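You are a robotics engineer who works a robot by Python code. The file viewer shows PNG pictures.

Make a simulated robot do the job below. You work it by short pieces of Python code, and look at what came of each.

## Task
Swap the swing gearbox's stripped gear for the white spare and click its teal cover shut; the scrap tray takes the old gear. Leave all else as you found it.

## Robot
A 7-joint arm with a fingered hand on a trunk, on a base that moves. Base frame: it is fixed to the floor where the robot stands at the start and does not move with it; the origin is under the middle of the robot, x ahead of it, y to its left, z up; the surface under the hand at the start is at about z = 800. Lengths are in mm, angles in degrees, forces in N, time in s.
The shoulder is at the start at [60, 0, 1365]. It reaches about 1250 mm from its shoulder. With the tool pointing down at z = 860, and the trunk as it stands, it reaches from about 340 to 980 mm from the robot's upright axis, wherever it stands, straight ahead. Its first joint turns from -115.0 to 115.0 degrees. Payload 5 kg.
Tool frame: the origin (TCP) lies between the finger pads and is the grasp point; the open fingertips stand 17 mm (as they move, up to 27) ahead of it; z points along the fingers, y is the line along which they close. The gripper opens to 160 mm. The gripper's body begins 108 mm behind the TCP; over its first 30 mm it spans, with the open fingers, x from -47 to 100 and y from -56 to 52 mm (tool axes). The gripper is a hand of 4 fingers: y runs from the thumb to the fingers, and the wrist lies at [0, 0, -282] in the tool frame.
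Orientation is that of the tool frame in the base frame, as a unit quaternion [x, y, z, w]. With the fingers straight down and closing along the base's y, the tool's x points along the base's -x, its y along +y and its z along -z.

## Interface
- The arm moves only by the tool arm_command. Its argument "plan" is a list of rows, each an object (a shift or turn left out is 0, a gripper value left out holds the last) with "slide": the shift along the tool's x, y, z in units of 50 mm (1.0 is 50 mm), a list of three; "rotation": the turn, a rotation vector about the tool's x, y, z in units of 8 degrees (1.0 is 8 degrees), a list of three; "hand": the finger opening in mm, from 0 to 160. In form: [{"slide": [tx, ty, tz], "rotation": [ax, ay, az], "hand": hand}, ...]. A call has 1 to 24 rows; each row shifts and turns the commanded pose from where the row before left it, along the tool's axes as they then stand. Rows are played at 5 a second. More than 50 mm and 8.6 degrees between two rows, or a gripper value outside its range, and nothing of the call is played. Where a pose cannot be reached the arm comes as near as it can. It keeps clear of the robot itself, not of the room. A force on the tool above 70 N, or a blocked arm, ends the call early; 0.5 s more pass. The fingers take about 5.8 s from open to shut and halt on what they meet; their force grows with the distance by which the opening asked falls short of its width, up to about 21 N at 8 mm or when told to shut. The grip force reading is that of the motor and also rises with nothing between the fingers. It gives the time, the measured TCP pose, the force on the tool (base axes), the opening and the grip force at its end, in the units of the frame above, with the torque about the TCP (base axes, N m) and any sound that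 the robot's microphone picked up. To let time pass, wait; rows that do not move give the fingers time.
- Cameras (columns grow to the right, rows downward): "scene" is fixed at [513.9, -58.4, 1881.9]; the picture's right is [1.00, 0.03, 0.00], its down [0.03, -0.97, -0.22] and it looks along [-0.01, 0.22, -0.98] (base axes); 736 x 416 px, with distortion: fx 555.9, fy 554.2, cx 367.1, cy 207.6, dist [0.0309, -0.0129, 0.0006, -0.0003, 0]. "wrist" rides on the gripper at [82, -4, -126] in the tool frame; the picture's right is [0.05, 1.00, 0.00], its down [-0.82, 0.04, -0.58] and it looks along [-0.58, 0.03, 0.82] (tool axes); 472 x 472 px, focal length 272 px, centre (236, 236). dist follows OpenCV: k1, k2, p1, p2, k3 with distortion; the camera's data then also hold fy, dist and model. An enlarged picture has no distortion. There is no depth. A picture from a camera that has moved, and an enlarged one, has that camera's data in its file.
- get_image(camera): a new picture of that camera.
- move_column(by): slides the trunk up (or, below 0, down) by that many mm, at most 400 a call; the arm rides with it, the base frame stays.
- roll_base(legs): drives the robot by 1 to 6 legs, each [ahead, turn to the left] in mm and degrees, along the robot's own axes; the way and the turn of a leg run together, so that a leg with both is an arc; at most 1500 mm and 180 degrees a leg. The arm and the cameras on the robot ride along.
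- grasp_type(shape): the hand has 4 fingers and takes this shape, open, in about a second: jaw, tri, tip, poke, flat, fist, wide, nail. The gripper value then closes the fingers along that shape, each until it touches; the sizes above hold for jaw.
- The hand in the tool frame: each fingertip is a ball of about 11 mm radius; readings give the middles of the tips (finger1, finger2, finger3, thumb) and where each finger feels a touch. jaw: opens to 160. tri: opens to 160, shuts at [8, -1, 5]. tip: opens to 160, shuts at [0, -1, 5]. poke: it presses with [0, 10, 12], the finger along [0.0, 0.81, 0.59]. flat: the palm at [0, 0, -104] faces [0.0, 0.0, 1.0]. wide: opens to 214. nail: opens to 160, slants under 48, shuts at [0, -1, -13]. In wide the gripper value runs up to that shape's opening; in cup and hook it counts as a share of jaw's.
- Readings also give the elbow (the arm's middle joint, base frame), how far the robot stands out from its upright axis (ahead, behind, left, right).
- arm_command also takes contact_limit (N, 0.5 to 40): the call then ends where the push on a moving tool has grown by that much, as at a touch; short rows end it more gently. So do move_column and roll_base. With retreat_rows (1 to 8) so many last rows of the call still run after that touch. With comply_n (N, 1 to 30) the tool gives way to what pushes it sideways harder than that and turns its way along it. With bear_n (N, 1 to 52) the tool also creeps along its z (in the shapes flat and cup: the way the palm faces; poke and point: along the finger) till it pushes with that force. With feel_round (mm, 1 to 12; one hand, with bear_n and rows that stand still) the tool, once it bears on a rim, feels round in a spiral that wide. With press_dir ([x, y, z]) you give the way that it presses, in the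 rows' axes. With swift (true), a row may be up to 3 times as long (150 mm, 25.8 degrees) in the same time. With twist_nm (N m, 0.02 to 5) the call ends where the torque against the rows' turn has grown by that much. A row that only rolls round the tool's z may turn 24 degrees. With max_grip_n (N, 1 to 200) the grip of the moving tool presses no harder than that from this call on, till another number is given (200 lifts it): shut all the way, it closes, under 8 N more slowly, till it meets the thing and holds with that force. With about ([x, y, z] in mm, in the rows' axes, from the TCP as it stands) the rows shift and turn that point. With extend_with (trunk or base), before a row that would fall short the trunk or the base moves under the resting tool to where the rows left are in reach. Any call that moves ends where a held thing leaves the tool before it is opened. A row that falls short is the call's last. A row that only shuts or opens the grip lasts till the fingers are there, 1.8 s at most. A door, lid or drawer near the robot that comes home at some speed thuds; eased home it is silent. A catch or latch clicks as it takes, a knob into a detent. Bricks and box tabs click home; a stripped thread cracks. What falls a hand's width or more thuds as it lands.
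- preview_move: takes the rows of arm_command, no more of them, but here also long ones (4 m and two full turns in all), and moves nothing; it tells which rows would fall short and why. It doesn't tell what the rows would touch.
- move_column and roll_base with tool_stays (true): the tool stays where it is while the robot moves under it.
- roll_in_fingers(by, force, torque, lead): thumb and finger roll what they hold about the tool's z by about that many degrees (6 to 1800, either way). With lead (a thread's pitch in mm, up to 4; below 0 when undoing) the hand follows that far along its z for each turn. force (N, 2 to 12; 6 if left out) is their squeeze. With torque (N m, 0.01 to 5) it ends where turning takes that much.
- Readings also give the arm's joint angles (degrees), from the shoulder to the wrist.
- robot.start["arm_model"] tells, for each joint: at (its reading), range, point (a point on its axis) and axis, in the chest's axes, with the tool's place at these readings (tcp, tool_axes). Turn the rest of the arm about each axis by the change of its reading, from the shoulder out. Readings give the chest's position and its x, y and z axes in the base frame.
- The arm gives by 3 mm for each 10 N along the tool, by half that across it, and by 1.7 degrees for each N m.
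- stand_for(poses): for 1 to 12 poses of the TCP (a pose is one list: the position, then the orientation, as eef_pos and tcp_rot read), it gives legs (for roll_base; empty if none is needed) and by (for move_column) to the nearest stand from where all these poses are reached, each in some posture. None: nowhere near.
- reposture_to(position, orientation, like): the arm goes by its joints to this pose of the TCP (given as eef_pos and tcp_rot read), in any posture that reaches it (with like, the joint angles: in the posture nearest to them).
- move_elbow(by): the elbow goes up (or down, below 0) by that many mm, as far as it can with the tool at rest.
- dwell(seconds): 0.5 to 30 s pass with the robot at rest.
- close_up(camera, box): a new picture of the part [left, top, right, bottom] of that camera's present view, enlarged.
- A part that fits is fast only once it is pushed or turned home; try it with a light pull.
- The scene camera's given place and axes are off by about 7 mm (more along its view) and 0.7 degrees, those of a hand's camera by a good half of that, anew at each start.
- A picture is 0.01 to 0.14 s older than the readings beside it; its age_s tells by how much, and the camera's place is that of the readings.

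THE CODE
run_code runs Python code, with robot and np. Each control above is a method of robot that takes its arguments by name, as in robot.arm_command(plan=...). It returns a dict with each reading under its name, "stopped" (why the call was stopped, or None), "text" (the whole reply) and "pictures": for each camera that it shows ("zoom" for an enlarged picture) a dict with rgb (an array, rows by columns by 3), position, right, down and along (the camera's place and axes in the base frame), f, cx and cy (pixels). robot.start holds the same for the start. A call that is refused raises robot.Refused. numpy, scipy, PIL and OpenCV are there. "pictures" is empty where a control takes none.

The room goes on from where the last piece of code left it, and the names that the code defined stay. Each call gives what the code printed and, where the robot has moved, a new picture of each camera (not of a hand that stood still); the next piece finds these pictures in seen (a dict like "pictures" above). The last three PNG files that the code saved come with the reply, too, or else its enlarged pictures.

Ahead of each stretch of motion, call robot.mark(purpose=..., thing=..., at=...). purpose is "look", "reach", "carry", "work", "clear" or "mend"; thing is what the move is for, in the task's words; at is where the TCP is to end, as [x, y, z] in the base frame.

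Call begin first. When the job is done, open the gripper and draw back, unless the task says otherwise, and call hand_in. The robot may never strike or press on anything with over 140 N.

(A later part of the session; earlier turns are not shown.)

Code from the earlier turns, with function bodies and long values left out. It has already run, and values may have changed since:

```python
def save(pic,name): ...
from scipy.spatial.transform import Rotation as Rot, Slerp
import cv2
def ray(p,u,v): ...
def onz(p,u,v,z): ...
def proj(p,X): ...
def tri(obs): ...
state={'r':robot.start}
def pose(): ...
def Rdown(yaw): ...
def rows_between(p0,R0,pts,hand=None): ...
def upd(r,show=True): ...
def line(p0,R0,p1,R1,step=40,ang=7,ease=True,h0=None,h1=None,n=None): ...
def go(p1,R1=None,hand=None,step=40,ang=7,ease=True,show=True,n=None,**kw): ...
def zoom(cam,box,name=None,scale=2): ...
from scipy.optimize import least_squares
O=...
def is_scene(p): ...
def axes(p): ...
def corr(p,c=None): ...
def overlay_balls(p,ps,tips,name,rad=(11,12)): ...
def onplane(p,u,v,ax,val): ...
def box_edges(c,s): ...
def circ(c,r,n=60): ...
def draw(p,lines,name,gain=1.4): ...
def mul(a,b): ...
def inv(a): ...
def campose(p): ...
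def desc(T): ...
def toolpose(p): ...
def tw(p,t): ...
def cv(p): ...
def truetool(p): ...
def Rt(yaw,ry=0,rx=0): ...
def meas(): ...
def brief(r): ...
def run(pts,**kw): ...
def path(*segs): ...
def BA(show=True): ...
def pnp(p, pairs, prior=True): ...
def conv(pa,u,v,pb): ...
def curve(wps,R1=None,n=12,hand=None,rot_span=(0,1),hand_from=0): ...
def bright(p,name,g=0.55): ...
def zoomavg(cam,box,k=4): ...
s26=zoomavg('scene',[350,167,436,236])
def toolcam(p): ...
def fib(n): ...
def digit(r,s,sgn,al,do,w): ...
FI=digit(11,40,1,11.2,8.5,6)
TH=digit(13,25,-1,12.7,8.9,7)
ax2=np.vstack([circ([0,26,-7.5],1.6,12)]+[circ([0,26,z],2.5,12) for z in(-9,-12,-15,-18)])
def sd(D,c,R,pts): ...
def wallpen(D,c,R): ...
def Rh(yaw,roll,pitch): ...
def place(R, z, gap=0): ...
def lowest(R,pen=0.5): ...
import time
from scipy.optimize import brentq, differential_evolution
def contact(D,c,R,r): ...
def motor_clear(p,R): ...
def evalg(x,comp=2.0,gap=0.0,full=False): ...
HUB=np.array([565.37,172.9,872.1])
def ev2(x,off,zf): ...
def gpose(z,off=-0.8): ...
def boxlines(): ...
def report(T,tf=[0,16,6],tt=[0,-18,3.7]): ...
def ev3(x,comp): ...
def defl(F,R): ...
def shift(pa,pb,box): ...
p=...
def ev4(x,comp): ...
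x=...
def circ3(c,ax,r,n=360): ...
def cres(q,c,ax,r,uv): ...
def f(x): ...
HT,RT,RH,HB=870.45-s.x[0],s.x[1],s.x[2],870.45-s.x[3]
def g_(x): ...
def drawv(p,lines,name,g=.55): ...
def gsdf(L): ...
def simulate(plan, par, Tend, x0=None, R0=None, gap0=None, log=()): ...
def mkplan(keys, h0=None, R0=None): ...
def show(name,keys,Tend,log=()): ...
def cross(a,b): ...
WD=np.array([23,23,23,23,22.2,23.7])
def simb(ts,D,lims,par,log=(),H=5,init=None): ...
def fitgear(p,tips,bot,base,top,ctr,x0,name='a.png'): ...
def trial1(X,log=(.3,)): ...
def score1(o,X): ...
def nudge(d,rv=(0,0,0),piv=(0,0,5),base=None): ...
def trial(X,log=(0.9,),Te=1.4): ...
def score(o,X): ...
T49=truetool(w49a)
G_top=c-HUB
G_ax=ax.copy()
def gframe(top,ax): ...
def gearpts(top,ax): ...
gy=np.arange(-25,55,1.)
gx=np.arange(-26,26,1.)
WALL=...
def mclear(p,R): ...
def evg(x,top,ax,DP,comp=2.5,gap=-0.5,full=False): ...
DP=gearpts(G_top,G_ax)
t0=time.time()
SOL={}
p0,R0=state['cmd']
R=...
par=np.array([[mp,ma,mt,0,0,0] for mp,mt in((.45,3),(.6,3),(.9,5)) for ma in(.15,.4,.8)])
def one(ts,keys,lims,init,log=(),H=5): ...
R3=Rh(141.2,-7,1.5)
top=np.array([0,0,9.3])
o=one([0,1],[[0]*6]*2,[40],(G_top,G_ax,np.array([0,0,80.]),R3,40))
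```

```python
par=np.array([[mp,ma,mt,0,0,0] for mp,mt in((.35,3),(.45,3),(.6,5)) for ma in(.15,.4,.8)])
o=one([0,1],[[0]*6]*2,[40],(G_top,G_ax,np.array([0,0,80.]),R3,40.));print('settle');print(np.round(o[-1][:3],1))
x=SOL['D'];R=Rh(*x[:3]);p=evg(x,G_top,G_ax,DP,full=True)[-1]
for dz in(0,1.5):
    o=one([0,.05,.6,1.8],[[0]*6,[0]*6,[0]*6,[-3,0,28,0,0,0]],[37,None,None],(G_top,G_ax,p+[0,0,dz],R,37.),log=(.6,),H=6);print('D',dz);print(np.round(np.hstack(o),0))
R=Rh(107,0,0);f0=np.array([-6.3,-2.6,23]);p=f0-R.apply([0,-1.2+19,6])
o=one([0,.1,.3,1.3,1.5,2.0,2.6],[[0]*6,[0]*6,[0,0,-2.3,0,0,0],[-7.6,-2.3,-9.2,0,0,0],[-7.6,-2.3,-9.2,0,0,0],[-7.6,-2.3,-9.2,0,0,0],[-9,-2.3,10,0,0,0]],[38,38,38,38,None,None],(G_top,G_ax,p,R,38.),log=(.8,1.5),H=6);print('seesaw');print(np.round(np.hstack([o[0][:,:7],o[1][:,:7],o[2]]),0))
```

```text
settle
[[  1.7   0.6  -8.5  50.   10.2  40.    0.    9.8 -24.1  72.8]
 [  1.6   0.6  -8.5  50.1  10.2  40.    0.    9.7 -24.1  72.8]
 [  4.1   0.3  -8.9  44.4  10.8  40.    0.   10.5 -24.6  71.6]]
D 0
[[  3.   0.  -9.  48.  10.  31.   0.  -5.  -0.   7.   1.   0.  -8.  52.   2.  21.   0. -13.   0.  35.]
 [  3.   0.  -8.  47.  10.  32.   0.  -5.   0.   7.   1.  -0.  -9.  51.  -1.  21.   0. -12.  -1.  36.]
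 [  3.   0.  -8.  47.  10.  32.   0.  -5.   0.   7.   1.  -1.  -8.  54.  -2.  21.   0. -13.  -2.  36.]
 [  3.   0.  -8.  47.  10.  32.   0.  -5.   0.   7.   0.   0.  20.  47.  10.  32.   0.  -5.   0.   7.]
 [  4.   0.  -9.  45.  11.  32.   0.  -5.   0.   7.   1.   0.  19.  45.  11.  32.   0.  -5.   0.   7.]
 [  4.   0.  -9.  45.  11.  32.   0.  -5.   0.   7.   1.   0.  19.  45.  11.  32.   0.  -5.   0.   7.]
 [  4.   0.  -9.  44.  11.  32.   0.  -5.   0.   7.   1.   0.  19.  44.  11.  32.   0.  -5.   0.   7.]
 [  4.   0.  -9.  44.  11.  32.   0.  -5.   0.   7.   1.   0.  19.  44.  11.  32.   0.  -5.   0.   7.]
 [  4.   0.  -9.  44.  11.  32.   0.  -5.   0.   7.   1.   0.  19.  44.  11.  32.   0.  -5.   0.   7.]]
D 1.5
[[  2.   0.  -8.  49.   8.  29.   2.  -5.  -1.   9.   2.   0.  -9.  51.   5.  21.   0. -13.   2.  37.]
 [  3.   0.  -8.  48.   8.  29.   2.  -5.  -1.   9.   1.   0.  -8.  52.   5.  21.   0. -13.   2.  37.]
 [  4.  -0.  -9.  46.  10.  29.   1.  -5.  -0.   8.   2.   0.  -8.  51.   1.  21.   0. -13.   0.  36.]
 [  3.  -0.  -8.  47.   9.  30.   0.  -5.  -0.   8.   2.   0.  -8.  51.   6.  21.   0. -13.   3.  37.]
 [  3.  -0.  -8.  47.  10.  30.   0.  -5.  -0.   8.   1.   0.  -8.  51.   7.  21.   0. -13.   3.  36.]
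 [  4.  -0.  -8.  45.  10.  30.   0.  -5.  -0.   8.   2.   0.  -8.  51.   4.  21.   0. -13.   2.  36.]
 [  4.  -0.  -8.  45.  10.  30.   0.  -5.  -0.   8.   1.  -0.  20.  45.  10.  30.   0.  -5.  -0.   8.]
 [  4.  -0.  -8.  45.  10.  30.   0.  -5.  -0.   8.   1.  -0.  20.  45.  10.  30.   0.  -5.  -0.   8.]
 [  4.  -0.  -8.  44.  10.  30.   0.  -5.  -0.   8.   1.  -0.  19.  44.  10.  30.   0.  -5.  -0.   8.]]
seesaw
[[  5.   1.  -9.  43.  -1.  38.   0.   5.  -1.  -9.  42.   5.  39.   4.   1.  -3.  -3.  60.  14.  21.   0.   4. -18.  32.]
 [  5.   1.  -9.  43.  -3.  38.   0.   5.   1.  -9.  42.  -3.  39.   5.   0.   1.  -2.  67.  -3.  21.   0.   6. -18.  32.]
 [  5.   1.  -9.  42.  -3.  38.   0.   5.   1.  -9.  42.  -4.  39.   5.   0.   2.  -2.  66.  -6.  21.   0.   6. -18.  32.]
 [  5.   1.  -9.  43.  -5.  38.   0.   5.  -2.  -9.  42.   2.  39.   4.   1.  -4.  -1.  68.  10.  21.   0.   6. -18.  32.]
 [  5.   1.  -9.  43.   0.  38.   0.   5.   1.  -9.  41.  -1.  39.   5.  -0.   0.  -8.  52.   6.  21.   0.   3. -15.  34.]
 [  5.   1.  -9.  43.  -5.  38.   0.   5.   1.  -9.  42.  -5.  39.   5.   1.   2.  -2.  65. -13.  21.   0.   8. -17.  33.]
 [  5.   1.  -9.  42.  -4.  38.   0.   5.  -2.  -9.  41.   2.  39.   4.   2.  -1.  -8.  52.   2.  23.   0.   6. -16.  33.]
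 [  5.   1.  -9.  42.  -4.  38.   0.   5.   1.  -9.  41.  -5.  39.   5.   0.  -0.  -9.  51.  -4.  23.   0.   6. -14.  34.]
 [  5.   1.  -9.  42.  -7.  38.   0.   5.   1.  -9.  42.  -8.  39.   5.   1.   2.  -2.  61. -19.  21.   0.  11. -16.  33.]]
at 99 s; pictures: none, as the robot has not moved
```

```python
state['cmd']=(T49[0].copy(),T49[1])
robot.mark(purpose='mend',thing='stripped gear',at=[579,176,880])
r=run(path(dict(d=[-0.5,0,4],n=1),dict(d=[-1,0,10],n=1),dict(p=[562,178,946],R=Rdown(104),n=4)))
r=robot.grasp_type(shape='nail'); state['r']=r; brief(r)
r=run(path(dict(p=[566,176,940],R=Rdown(40),n=9,hand=28),dict(p=[574,176,912],R=Rdown(15),n=5,hand=28,ease=True),dict(hand=28,n=1)))
w50a=zoom('wrist',[130,110,340,320]); bright(w50a,'a.png',0.7)
```

```text
t: 101.3 | eef_pos: [562.6, 178.4, 947.1] | tcp_rot: [0.788, -0.615, -0.001, 0.0] | force: [0.0, 0.2, 0.8] | moment: [-0.01, 0.01, 0.0] | gripper_width: 0.0 | finger_force: 3.4 | fingertips: [[29.9, 110.3, -4.1], [-0.4, 7.0, 5.9], [-29.1, 110.0, -3.9], [0.1, -13.7, 3.7]]
   stopped: None cmd [562. 178. 946.] [104.   0.  -0.] meas [562.97 178.26 946.86] [104.09   0.11   0.02]
t: 102.2 | eef_pos: [562.6, 178.2, 947.0] | tcp_rot: [0.788, -0.615, -0.001, 0.0] | force: [0.2, 0.0, 0.9] | moment: [0.0, 0.0, 0.03] | gripper_width: 160.1 | finger_force: 0.0 | fingertips: [[29.4, 124.2, -14.3], [0.2, 85.3, 9.0], [-30.1, 123.9, -15.3], [-0.4, -87.9, 6.6]]
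t: 105.5 | eef_pos: [574.0, 178.4, 912.5] | tcp_rot: [-0.13, 0.991, 0.001, 0.0] | force: [0.0, 0.7, 0.1] | moment: [0.03, 0.03, -0.03] | gripper_width: 29.3 | finger_force: 0.1 | fingertips: [[30.2, 125.2, -14.3], [0.0, 24.5, -11.9], [-30.2, 125.2, -15.0], [-0.2, -27.6, -13.8]]
   stopped: None cmd [574. 176. 912.] [15.  0. -0.] meas [574.1  177.59 911.82] [14.92  0.04  0.09]
at 106 s; pictures: scene, wrist, a.png
```

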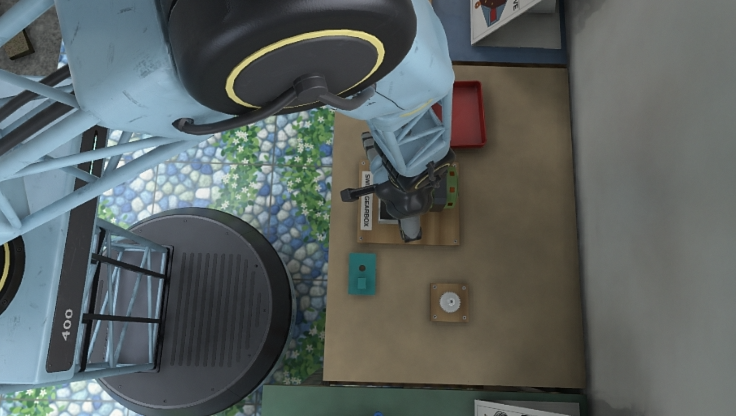

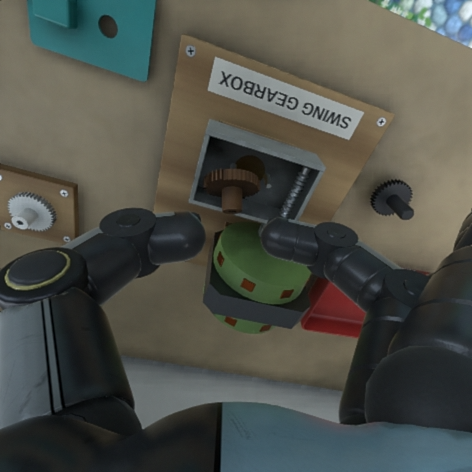

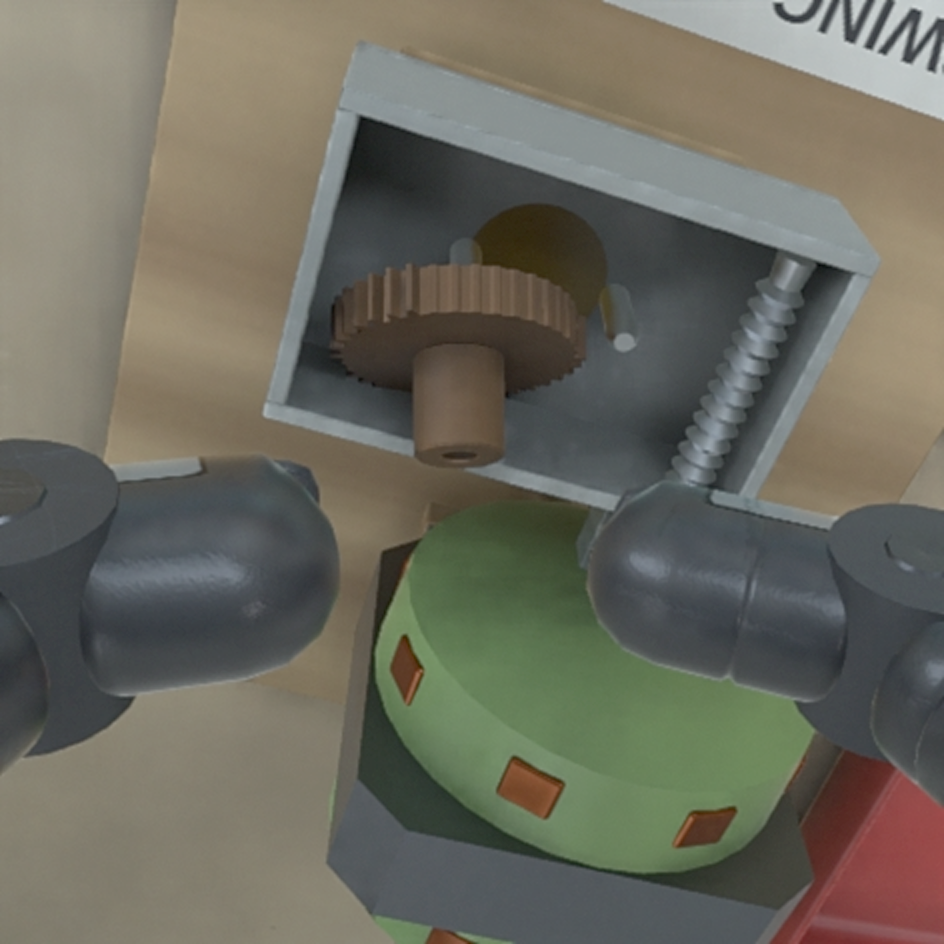

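```python
w50b=zoomavg('wrist',[192,150,272,230],3); bright(w50b,'a.png',0.5)
w50c=zoomavg('wrist',[165,185,305,325],3); bright(w50c,'b.png',0.5)
w50d=zoom('wrist',[170,20,430,280],'c.png')
```

```text
at 106 s; pictures: a.png, b.png, c.png
```

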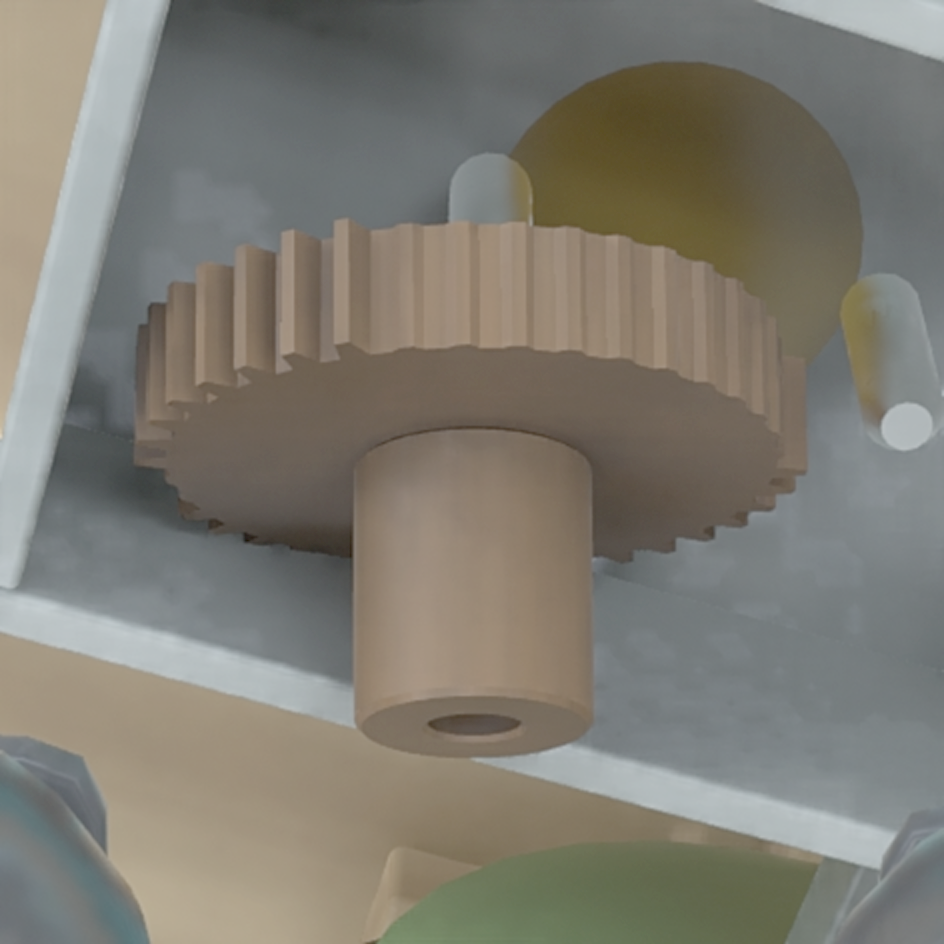

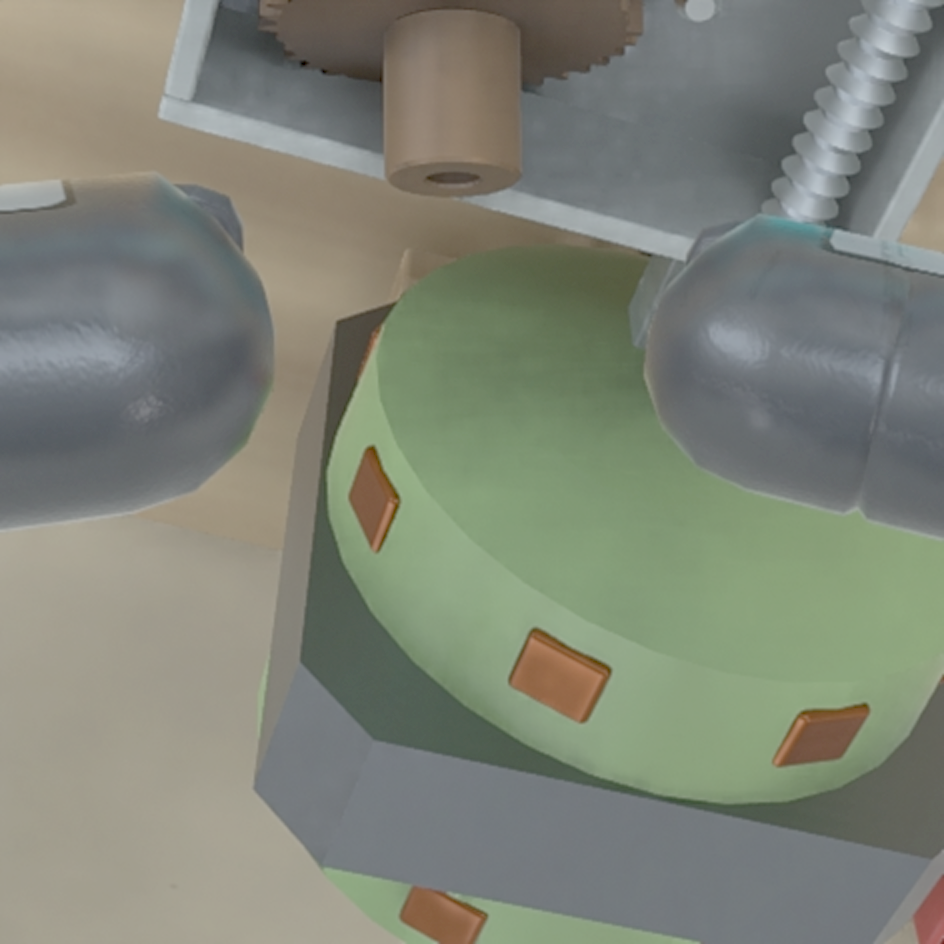

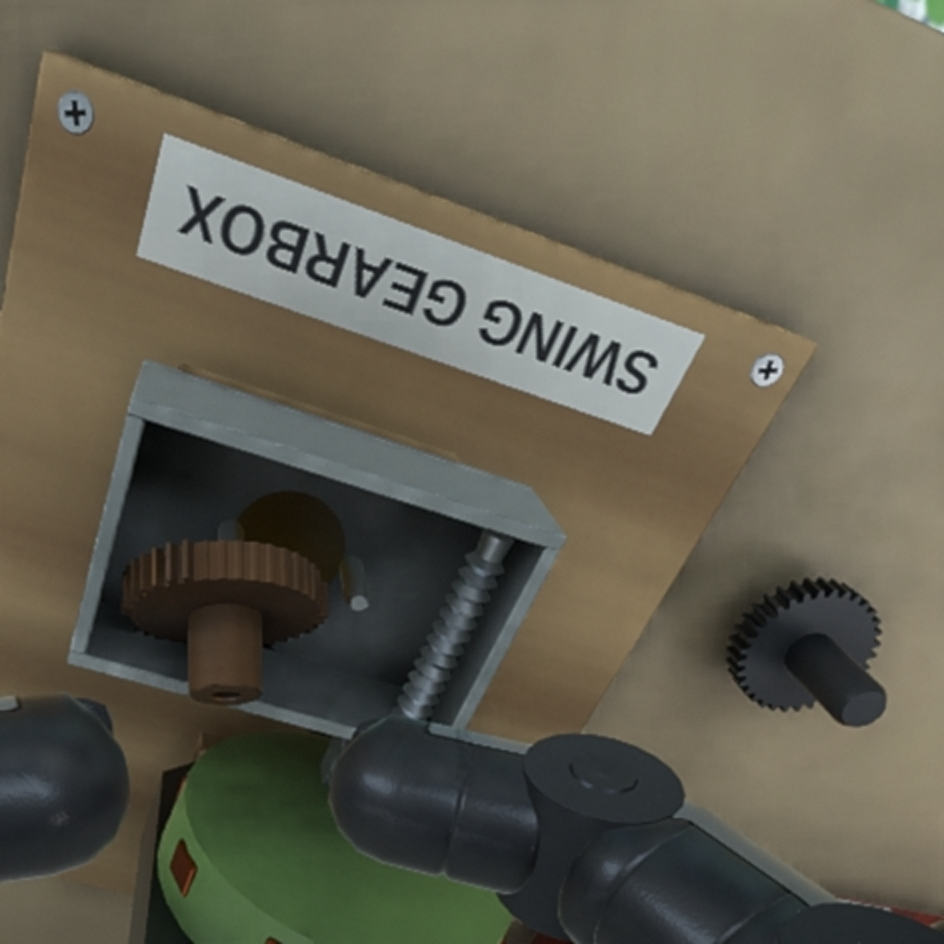

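```python
O['b_s4']+=[(w50d,75.5,113)];O['b_s1']+=[(w50d,767,370)];O['rim_i4']+=[(w50a,358,115)];O['rim_i3']+=[(w50a,286,405)];O['box_b4']+=[(w50a,360,42)]
O['ax2']=[(w50b,907,426),(s26,731,341)]
P=BA()
HUB=np.array([P['hub'][0],P['hub'][1],P['rim_i3'][2]])
T50=truetool(w50a);print(desc(T50))
q=cv(w50b)
def dist2(q,C,uv):
    pr=proj(q,C);return [np.linalg.norm(pr-p,axis=1).min() for p in np.array(uv,float)]
def g_(x):
    ax=np.array([x[3],x[4],1]);ax/=np.linalg.norm(ax);c=x[:3]
    return np.r_[dist2(q,circ3(c-16*ax,ax,RT,2000),[(343,345),(288,356),(240,369),(200,385),(170,403),(136,466),(806,470),(795,490),(776,508),(746,525),(713,540),(675,551),(630,561),(182,518),(210,532)]),
      dist2(q,circ3(c-22*ax,ax,RT,2000),[(342,220),(288,231),(241,246),(201,263),(171,283),(150,305),(138,326),(805,360)]),dist2(q,circ3(c-16*ax,ax,RH,1000),[(474,428),(400,437),(550,438),(356,465),(592,467)]),
      dist2(q,circ3(c-.3*ax,ax,RH,1000),[(355,720),(593,720),(474,757)]),proj(q,c)-[475,725]]
s=least_squares(g_,[585,178,878,1.1,.35],diff_step=None,x_scale=[1,1,1,.05,.05],jac=lambda x:np.stack([(g_(x+d)-g_(x-d))/(2*d.sum()) for d in np.diag([.05,.05,.05,.003,.003])],1));print(np.round(s.fun,1))
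ax=np.r_[s.x[3:],1];ax/=np.linalg.norm(ax);c=s.x[:3];G_top=c-HUB;G_ax=ax;print('top',G_top,'foot',G_top-22*ax,ax,np.degrees(np.arccos(ax[2])),np.degrees(np.arctan2(ax[1],ax[0])))
tc=toolcam(w50c)
for x in (4,5,6,7): print(x,'th nail',onplane(tc,229,197,0,x),'f nail',onplane(tc,708,228,0,x))
tc=toolcam(w50a)
for x in (13,15): print(x,'th dip',onplane(tc,-8,495,0,x),'f dip',onplane(tc,930,550,0,x))
```

```text
cost 37.215735643169246 312 {'s': array([-1.76, -2.57,  0.44, -0.03,  0.74, -0.08]), 'w': array([ 0.73, -0.02, -2.79, -0.21, -0.05,  0.09])} [0.42 0.38 0.69 0.1  0.13 0.16]
[[ 496.2   151.4  1037.2     0.1     0.38   -0.52   -0.02   -0.03    0.  ]
 [ 554.4  -116.5  1145.3     0.22   -0.32    0.78    0.01   -0.     -0.07]
 [ 560.8    62.   1083.1    -0.43   -0.25    0.19   -0.01    0.03    0.02]
 [ 564.2    56.   1061.3     0.04   -0.74   -0.99    0.01    0.01    0.04]
 [ 568.8    87.5  1019.3    -0.22    0.45   -0.14    0.04    0.02   -0.  ]
 [ 569.1   116.   1044.9     0.02    0.02    0.93   -0.03   -0.01    0.04]
 [ 570.5   117.5  1017.1     1.1     0.73   -0.03   -0.03    0.04    0.02]
 [ 571.8    87.4  1036.5    -0.04    0.11   -0.77   -0.04   -0.03   -0.01]
 [ 631.5   145.3  1031.8    -0.16   -0.34   -0.68    0.05    0.01   -0.03]]
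sp_s1 [652.55  33.92 810.49] [0.64 0.65 1.08] maxres 0.3
sp_s2 [708.49  34.03 810.48] [0.75 0.74 1.08] maxres 0.3
sp_s3 [708.69 -21.82 810.5 ] [0.85 0.76 1.09] maxres 0.6
sp_s4 [652.79 -21.9  810.5 ] [0.75 0.68 1.09] maxres 0.3
sp_top [680.75   6.26 832.8 ] [0.74 0.7  1.16] maxres 0.2
sp_disc [681.59   6.67 814.47] [0.76 0.72 1.26] maxres 0.8
cv1 [539.37 227.88 874.82] [0.44 0.51 0.58] maxres 1.6
cv2 [591.38 227.97 874.72] [0.44 0.51 0.58] maxres 0.9
cv3 [591.55 148.23 874.69] [0.37 0.45 0.59] maxres 1.6
cv4 [539.71 148.11 874.89] [0.37 0.44 0.55] maxres 1.2
pin [565.51 199.4  893.17] [0.39 0.51 0.64] maxres 1.2
blk [565.39 168.97 887.09] [0.37 0.48 0.66] maxres 2.5
b_s1 [508.31 277.6  811.74] [0.57 0.71 0.77] maxres 1.5
b_s3 [692.45 124.05 811.77] [0.61 0.62 0.76] maxres 0.9
b_s4 [508.5  123.62 811.78] [0.47 0.5  0.76] maxres 1.0
mot_sq [629.09 204.56 899.3 ] [0.47 0.64 0.89] maxres 0.5
mot_sq2 [672.14 204.57 899.27] [0.54 0.7  0.94] maxres 0.7
box_b4 [539.73 148.09 845.36] [0.39 0.45 0.63] maxres 1.7
box_b3 [591.27 148.14 845.24] [0.39 0.45 0.63] maxres 1.3
pin2 [565.5  198.52 893.57] [0.39 0.79 1.07] maxres 0.5
hub [565.39 172.9  870.36] [0.37 0.46 0.68] maxres 1.2
rim_i3 [588.31 150.89 871.94] [0.37 0.44 0.64] maxres 1.0
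rim_i4 [542.63 150.77 871.97] [0.37 0.44 0.65] maxres 1.0
dk [565.36 199.58 864.7 ] [0.4  0.67 1.03] maxres 0.5
ax1 [565.44 172.87 865.84] [0.37 0.46 0.76] maxres 1.1
ax2 [565.44 198.9  864.83] [0.42 0.49 0.86] maxres 0.8
(array([574.23, 176.81, 911.81]), array([14.88,  0.04,  0.05]))
[ 6.9  7.5  7.   7.   7.7  6.5  4.   1.2  0.5  0.4  1.6  0.9  0.6  1.5  1.  11.2 11.   9.8  9.2  6.6  2.7  0.9  6.4  7.3  7.2  6.8  3.4  1.9  1.5  1.2  0.3 -1.3  4.4]
top [18.76  4.97  8.83] foot [ 4.33  0.16 -7.08] [0.66 0.22 0.72] 43.70447002806452 18.42927470371398
4 th nail [  4.   -20.51   3.2 ] f nail [ 4.   19.46  1.45]
5 th nail [  5.   -20.29   1.55] f nail [ 5.   19.17 -0.18]
6 th nail [  6.   -20.08  -0.1 ] f nail [ 6.   18.88 -1.81]
7 th nail [  7.   -19.87  -1.75] f nail [ 7.   18.59 -3.44]
13 th dip [ 13.   -50.96 -19.67] f dip [ 13.    47.62 -22.86]
15 th dip [ 15.   -49.62 -22.75] f dip [ 15.    46.17 -25.85]
at 106 s; pictures: none, as the robot has not moved
```

```python
def sdist(q,C,uv):
    pr=proj(q,C).astype(np.float32);return [cv2.pointPolygonTest(pr,(float(u),float(v)),True) for u,v in uv]
def g_(x):
    ax=np.array([x[3],x[4],1]);ax/=np.linalg.norm(ax);c=x[:3]
    return np.r_[sdist(q,circ3(c-16*ax,ax,RT),[(343,345),(288,356),(240,369),(200,385),(170,403),(136,466),(806,470),(795,490),(776,508),(746,525),(713,540),(675,551),(630,561),(182,518),(210,532)]),
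      sdist(q,circ3(c-22*ax,ax,RT),[(342,220),(288,231),(241,246),(201,263),(171,283),(150,305),(138,326),(805,360)]),sdist(q,circ3(c-16*ax,ax,RH),[(474,428),(400,437),(550,438),(356,465),(592,467)]),
      sdist(q,circ3(c-.3*ax,ax,RH),[(355,720),(593,720),(474,757)]),proj(q,c)-[475,725]]
s=least_squares(g_,[585,178,878,1.1,.35],method='lm',jac=lambda x:np.stack([(g_(x+d)-g_(x-d))/(2*d.sum()) for d in np.diag([.05,.05,.05,.003,.003])],1));print(np.round(s.fun,1))
ax=np.r_[s.x[3:],1];ax/=np.linalg.norm(ax);c=s.x[:3];G_top=c-HUB;G_ax=ax;print('top',G_top,'foot',G_top-22*ax,ax,np.degrees(np.arccos(ax[2])),np.degrees(np.arctan2(ax[1],ax[0])))
drawv(w50b,[circ3(c-22*ax,ax,RT),circ3(c-16*ax,ax,RT),circ3(c-16*ax,ax,RH),circ3(c,ax,RH),circ(P['ax1'],1.6)]+boxlines()[:2],'a.png')
print('in tool',T50[1].inv().apply(c-T50[0]),T50[1].inv().apply(c-16*ax-T50[0]))
```

```text
[  6.9   7.5   7.    7.    7.7   6.4   3.9   1.2  -0.5  -0.3  -1.5  -0.8  -0.5   1.4   0.9 -11.3 -11.   -9.8  -9.2  -6.6  -2.8   0.8   6.3   7.3   7.2   6.8   3.4  -1.9   1.6   1.1  -0.4  -1.4   4.4]
top [18.78  4.97  8.77] foot [ 4.36  0.17 -7.14] [0.66 0.22 0.72] 43.69182819120002 18.40520937134938
in tool [-9.9  -1.56 31.1 ] [ 1.13 -2.26 42.67]
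at 106 s; pictures: a.png
```

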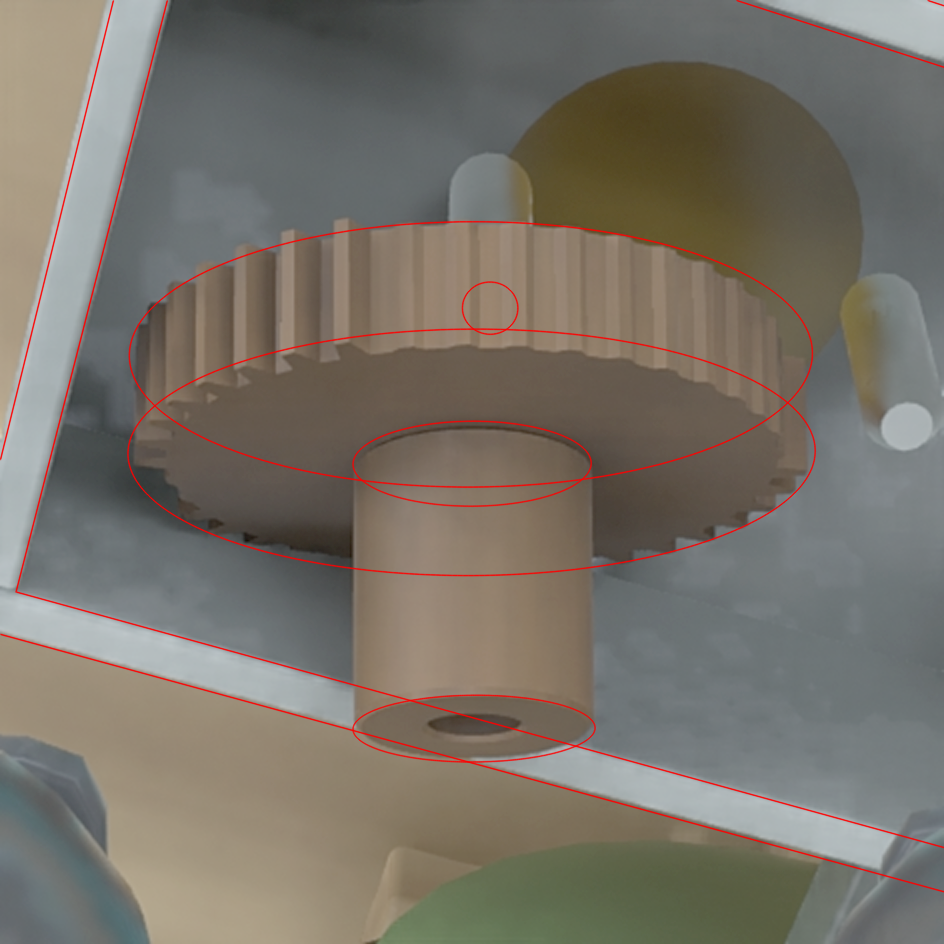

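```python
def g_(x):
    ax=np.array([x[3],x[4],1]);ax/=np.linalg.norm(ax);c=x[:3];h=x[5]
    return np.r_[sdist(q,circ3(c-h*ax,ax,RT),[(343,345),(288,356),(240,369),(200,385),(170,403),(136,466),(806,470),(795,490),(776,508),(746,525),(713,540),(675,551),(630,561),(182,518),(210,532)]),
      sdist(q,circ3(c-22*ax,ax,RT),[(342,220),(288,231),(241,246),(201,263),(171,283),(150,305),(138,326),(805,360)]),sdist(q,circ3(c-h*ax,ax,RH),[(474,428),(400,437),(550,438),(356,465),(592,467)]),
      sdist(q,circ3(c-.3*ax,ax,RH),[(355,720),(593,720),(474,757)]),proj(q,c)-[475,725]]
s=least_squares(g_,[585,178,878,1.1,.35,15],method='lm',jac=lambda x:np.stack([(g_(x+d)-g_(x-d))/(2*d.sum()) for d in np.diag([.05,.05,.05,.003,.003,.05])],1));print(np.abs(s.fun).max(),s.x[5])
ax=np.r_[s.x[3:5],1];ax/=np.linalg.norm(ax);c=s.x[:3];G_top=c-HUB;G_ax=ax;az=np.degrees(np.arctan2(ax[1],ax[0]));print('top',G_top,'foot',G_top-22*ax,np.degrees(np.arccos(ax[2])),az)
RN=Rdown(az);g0=c-ax*(c[2]-HUB[2])/ax[2]+RN.apply([0,0.6,0]);print(g0-HUB)
state['cmd']=(T50[0].copy(),T50[1])
robot.mark(purpose='mend',thing='stripped gear',at=list(map(float,g0)))
r=run(path(dict(p=g0+[0,0,18],R=RN,n=4,hand=22),dict(p=g0+[0,0,5],n=3),dict(p=g0+[0,0,-3],n=8)),contact_limit=2)
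w51a=zoom('wrist',[150,140,320,310]); bright(w51a,'a.png',0.7)
```

```text
10.428043202273585 15.233523570180619
top [18.73  5.01  7.75] foot [ 4.23  0.15 -8.08] 44.01081058379462 18.519444895332498
[11.44  3.2   0.  ]
t: 109.5 | eef_pos: [578.4, 176.3, 869.4] | tcp_rot: [-0.161, 0.987, 0.001, 0.001] | force: [0.0, 0.5, 0.5] | moment: [0.0, -0.02, 0.02] | gripper_width: 21.5 | finger_force: 0.0 | fingertips: [[30.2, 125.2, -14.3], [0.3, 20.4, -12.5], [-30.6, 121.8, -11.8], [-0.5, -24.0, -13.4]] | touch: [-, -, -, [1.0, -25.8, -2.0]] | stopped in row 15: the force on the tool changed by as much as was asked; the commanded pose now lies on the row's line, as far along as the tool got
   stopped: stopped in row 15: the force on the tool changed by as much as was asked; the commanded pose now lies on the row's line, as far along as the tool got cmd [578.42 175.76 869.55] [18.6  -0.06  0.04] meas [578.42 175.76 869.55] [18.6  -0.06  0.04]
at 109 s; pictures: scene, wrist, a.png
```

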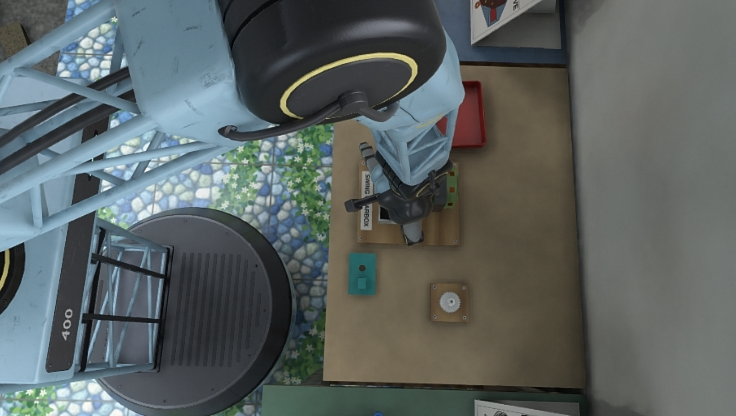

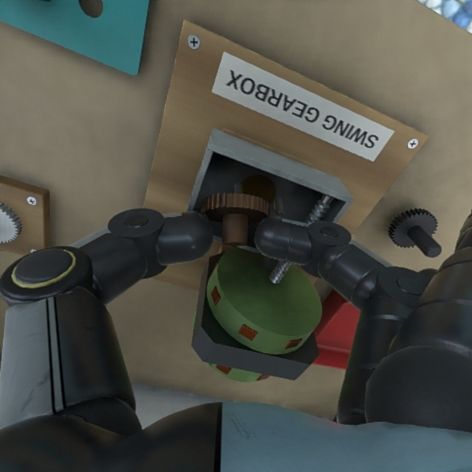

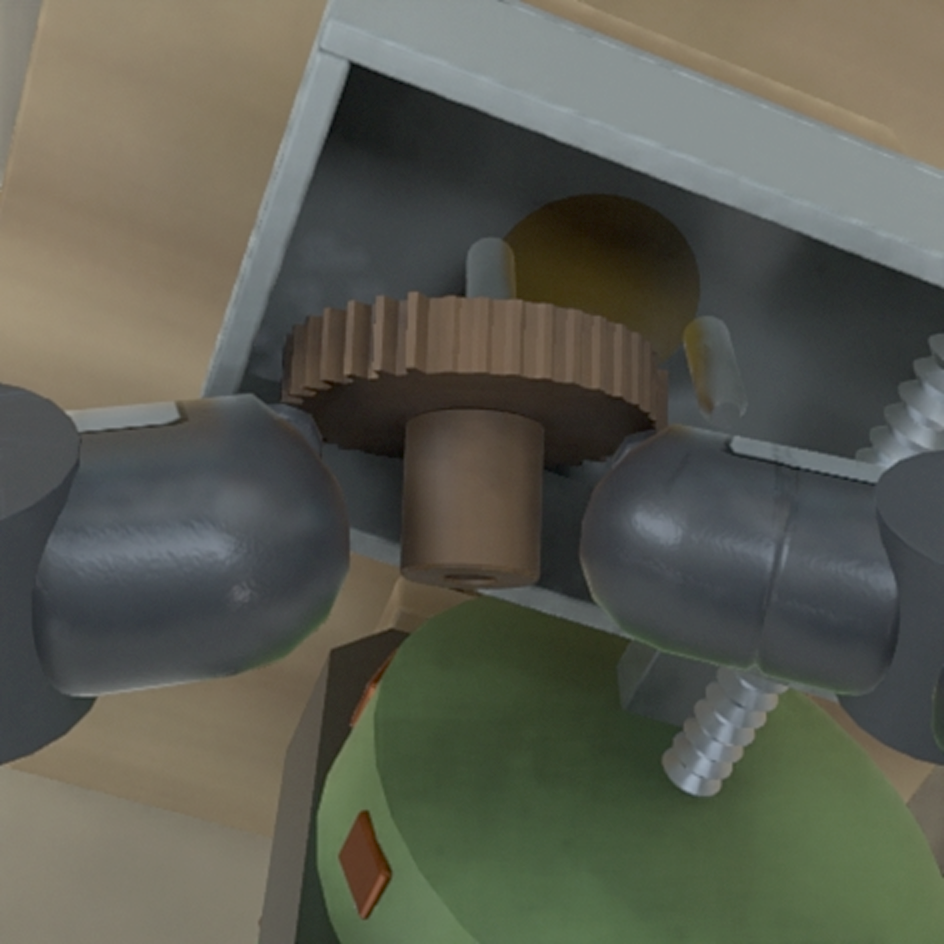

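```python
import inspect
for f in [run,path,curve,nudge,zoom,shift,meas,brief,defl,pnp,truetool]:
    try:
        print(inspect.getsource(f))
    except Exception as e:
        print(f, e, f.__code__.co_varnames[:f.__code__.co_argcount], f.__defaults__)
print(state['cmd'])
w52=zoom('wrist',[0,0,472,472],'w52')
w52a=zoom('wrist',[160,150,320,310],'w52a')
```

```text
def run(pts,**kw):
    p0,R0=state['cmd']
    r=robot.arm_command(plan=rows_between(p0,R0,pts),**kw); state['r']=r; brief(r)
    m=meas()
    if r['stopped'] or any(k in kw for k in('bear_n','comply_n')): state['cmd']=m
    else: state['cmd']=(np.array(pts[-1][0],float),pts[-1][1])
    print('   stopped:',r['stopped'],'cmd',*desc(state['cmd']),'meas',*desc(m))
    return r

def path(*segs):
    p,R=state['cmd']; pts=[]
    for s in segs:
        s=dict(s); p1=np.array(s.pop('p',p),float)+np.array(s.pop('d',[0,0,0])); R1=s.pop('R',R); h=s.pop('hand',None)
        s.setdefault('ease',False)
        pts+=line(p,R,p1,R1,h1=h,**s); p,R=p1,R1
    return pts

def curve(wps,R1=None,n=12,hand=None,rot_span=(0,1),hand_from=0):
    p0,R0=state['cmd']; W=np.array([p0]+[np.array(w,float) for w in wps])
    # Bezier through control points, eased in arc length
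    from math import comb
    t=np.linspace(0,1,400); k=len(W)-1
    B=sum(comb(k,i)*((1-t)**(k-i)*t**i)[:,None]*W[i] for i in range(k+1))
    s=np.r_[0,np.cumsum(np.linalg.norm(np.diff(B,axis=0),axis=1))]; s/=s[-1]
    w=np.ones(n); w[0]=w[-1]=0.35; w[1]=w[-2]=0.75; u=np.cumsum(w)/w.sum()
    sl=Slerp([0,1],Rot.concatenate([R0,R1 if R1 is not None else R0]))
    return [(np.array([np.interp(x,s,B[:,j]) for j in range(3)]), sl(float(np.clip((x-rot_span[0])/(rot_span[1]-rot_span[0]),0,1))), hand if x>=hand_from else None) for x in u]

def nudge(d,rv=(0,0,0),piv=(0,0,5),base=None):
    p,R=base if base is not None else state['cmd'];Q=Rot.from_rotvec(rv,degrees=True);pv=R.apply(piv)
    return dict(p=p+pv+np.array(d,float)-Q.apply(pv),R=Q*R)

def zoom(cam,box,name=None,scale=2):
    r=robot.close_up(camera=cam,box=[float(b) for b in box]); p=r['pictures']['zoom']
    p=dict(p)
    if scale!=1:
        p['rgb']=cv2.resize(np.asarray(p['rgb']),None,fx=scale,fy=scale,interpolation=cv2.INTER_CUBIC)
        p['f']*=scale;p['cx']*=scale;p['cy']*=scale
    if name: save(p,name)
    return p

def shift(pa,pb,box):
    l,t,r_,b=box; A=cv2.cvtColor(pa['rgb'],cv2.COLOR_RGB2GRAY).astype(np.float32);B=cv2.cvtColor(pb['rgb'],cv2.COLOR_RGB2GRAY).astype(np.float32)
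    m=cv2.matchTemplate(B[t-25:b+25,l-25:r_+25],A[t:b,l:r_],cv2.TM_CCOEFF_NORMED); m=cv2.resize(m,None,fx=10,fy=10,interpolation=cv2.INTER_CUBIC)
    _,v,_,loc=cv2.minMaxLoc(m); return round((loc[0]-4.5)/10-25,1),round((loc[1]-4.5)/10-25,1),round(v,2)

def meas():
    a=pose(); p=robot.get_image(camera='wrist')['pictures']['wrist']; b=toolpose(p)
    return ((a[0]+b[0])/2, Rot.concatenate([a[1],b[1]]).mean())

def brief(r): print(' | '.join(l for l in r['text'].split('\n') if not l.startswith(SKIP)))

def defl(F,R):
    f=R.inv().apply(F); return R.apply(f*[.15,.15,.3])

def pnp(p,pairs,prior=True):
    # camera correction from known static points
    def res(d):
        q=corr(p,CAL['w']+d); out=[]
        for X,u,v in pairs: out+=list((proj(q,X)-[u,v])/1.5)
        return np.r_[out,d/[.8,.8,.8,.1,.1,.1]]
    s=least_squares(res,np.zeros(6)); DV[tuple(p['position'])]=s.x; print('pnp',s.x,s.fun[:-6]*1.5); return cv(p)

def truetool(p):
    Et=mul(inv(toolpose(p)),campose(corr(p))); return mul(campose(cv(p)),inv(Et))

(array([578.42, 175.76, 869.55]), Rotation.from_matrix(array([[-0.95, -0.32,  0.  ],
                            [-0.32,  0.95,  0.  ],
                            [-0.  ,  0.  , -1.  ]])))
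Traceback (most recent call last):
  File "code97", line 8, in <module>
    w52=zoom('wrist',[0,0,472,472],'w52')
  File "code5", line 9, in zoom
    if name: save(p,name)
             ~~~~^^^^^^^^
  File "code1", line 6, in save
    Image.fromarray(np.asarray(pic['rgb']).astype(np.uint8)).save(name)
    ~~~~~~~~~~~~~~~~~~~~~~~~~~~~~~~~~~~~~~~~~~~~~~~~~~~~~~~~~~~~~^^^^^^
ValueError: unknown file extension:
at 109 s; pictures: 295_zoom.png
```

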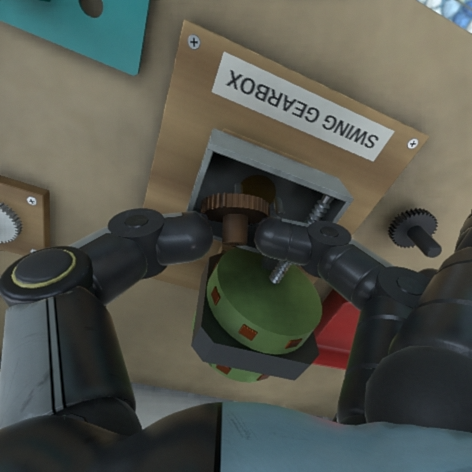

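```python
w52a=zoom('wrist',[160,150,320,310],'w52a.png')
s52=zoom('scene',[355,150,455,250],'s52.png')
print(robot.dwell.__doc__)
print(state['r']['text'])
```

```text
None
t: 109.5
eef_pos: [578.4, 176.3, 869.4]
tcp_rot: [-0.161, 0.987, 0.001, 0.001]
force: [0.0, 0.5, 0.5]
moment: [0.0, -0.02, 0.02]
gripper_width: 21.5
finger_force: 0.0
shape: nail
fingertips: [[30.2, 125.2, -14.3], [0.3, 20.4, -12.5], [-30.6, 121.8, -11.8], [-0.5, -24.0, -13.4]]
touch: [-, -, -, [1.0, -25.8, -2.0]]
joint angles: [-15.8, 56.8, 3.4, 115.5, -20.4, 8.3, -70.7]
elbow: [482.8, 122.2, 1600.6]
joints allow a turn about the tool's z of: [330.0, -150.0]
trunk travel left (down, up): [-720.0, 270.0]
robot x, y, heading: [-2.7, 0.7, 0.0]
stands out: [642.0, 310.0, 350.0, 350.0]
chest position: [0.0, -1.1, 1364.8]
chest axes: [[1.0, 0.0, -0.0001], [0.0, 1.0, -0.0002], [0.0001, 0.0002, 1.0]]
stopped in row 15: the force on the tool changed by as much as was asked; the commanded pose now lies on the row's line, as far along as the tool got
at 109 s; pictures: w52a.png, s52.png
```

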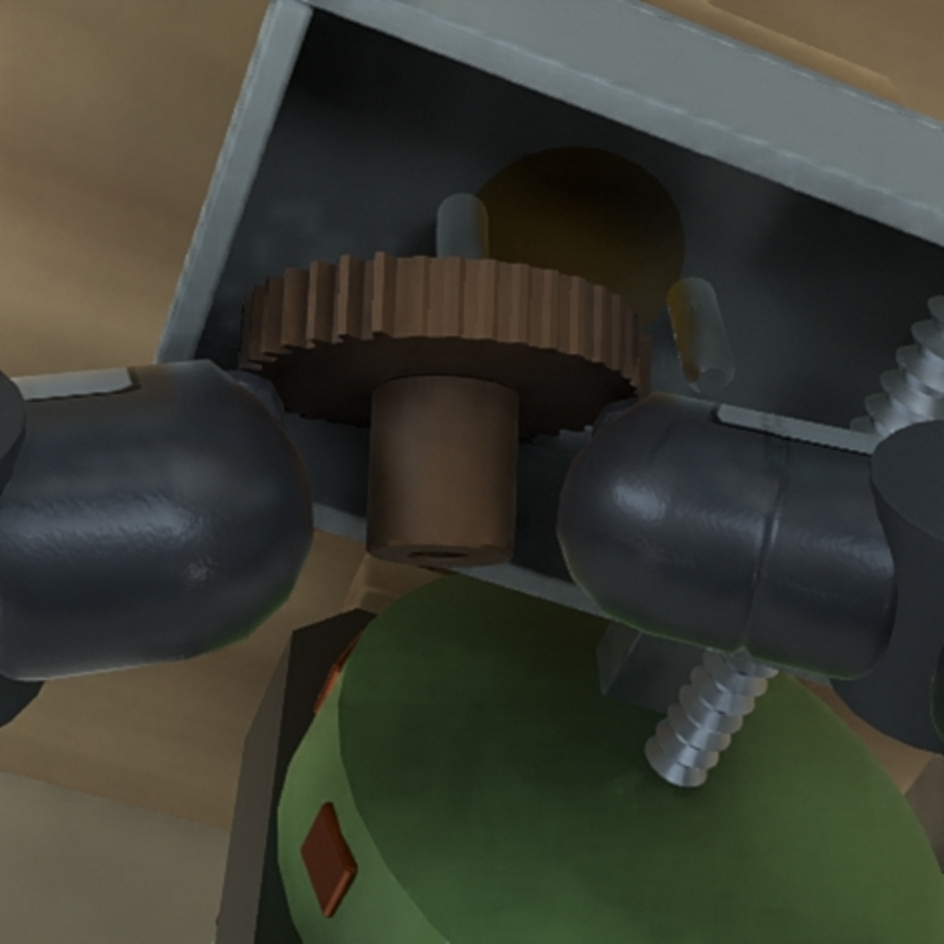

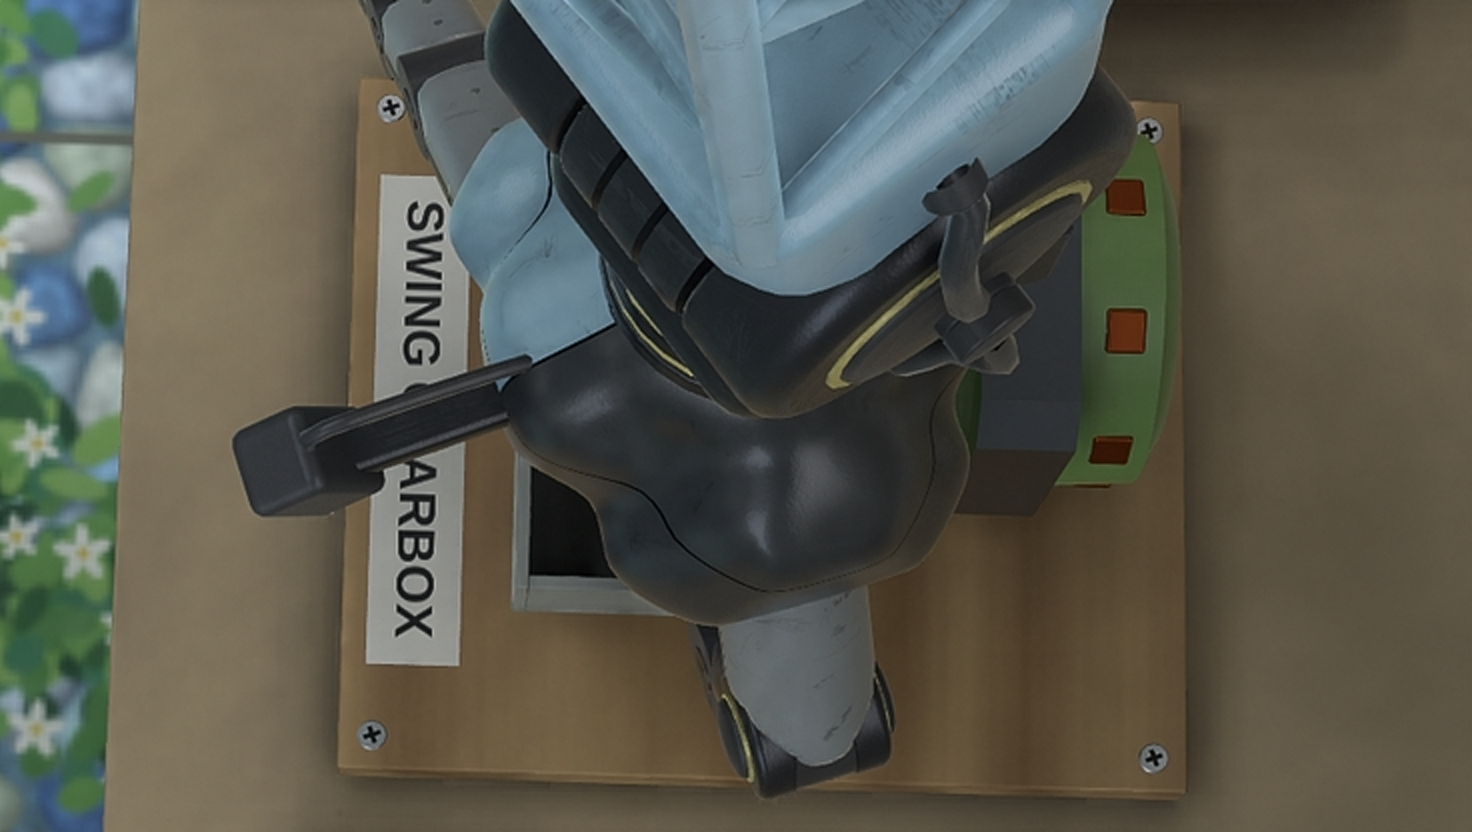

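```python
robot.mark(purpose='mend',thing='stripped gear',at=[578.4,175.8,869.8])
r=run(path(dict(d=[0,0,0.25],n=1,hand=0),dict(n=3,hand=0)),max_grip_n=9)
w53a=zoom('wrist',[160,150,320,310],'w53a.png')
```

```text
t: 111.4 | eef_pos: [577.1, 177.3, 870.3] | tcp_rot: [-0.161, 0.987, 0.001, 0.001] | force: [-1.0, 0.4, 1.3] | mean force: [-1.06, 0.03, 0.92] | moment: [-0.01, -0.01, 0.0] | gripper_width: 5.1 | finger_force: 3.8 | fingertips: [[29.9, 105.9, -0.4], [-0.2, 12.1, -12.1], [-30.1, 108.4, -1.8], [0.3, -17.5, -14.3]] | touch: [-, [-1.8, 4.2, -4.3], -, [-2.6, -9.2, -3.4]]
   stopped: None cmd [578.42 175.76 869.8 ] [18.6  -0.06  0.04] meas [577.25 177.15 870.2 ] [18.58 -0.13  0.05]
at 111 s; pictures: scene, wrist, w53a.png
```

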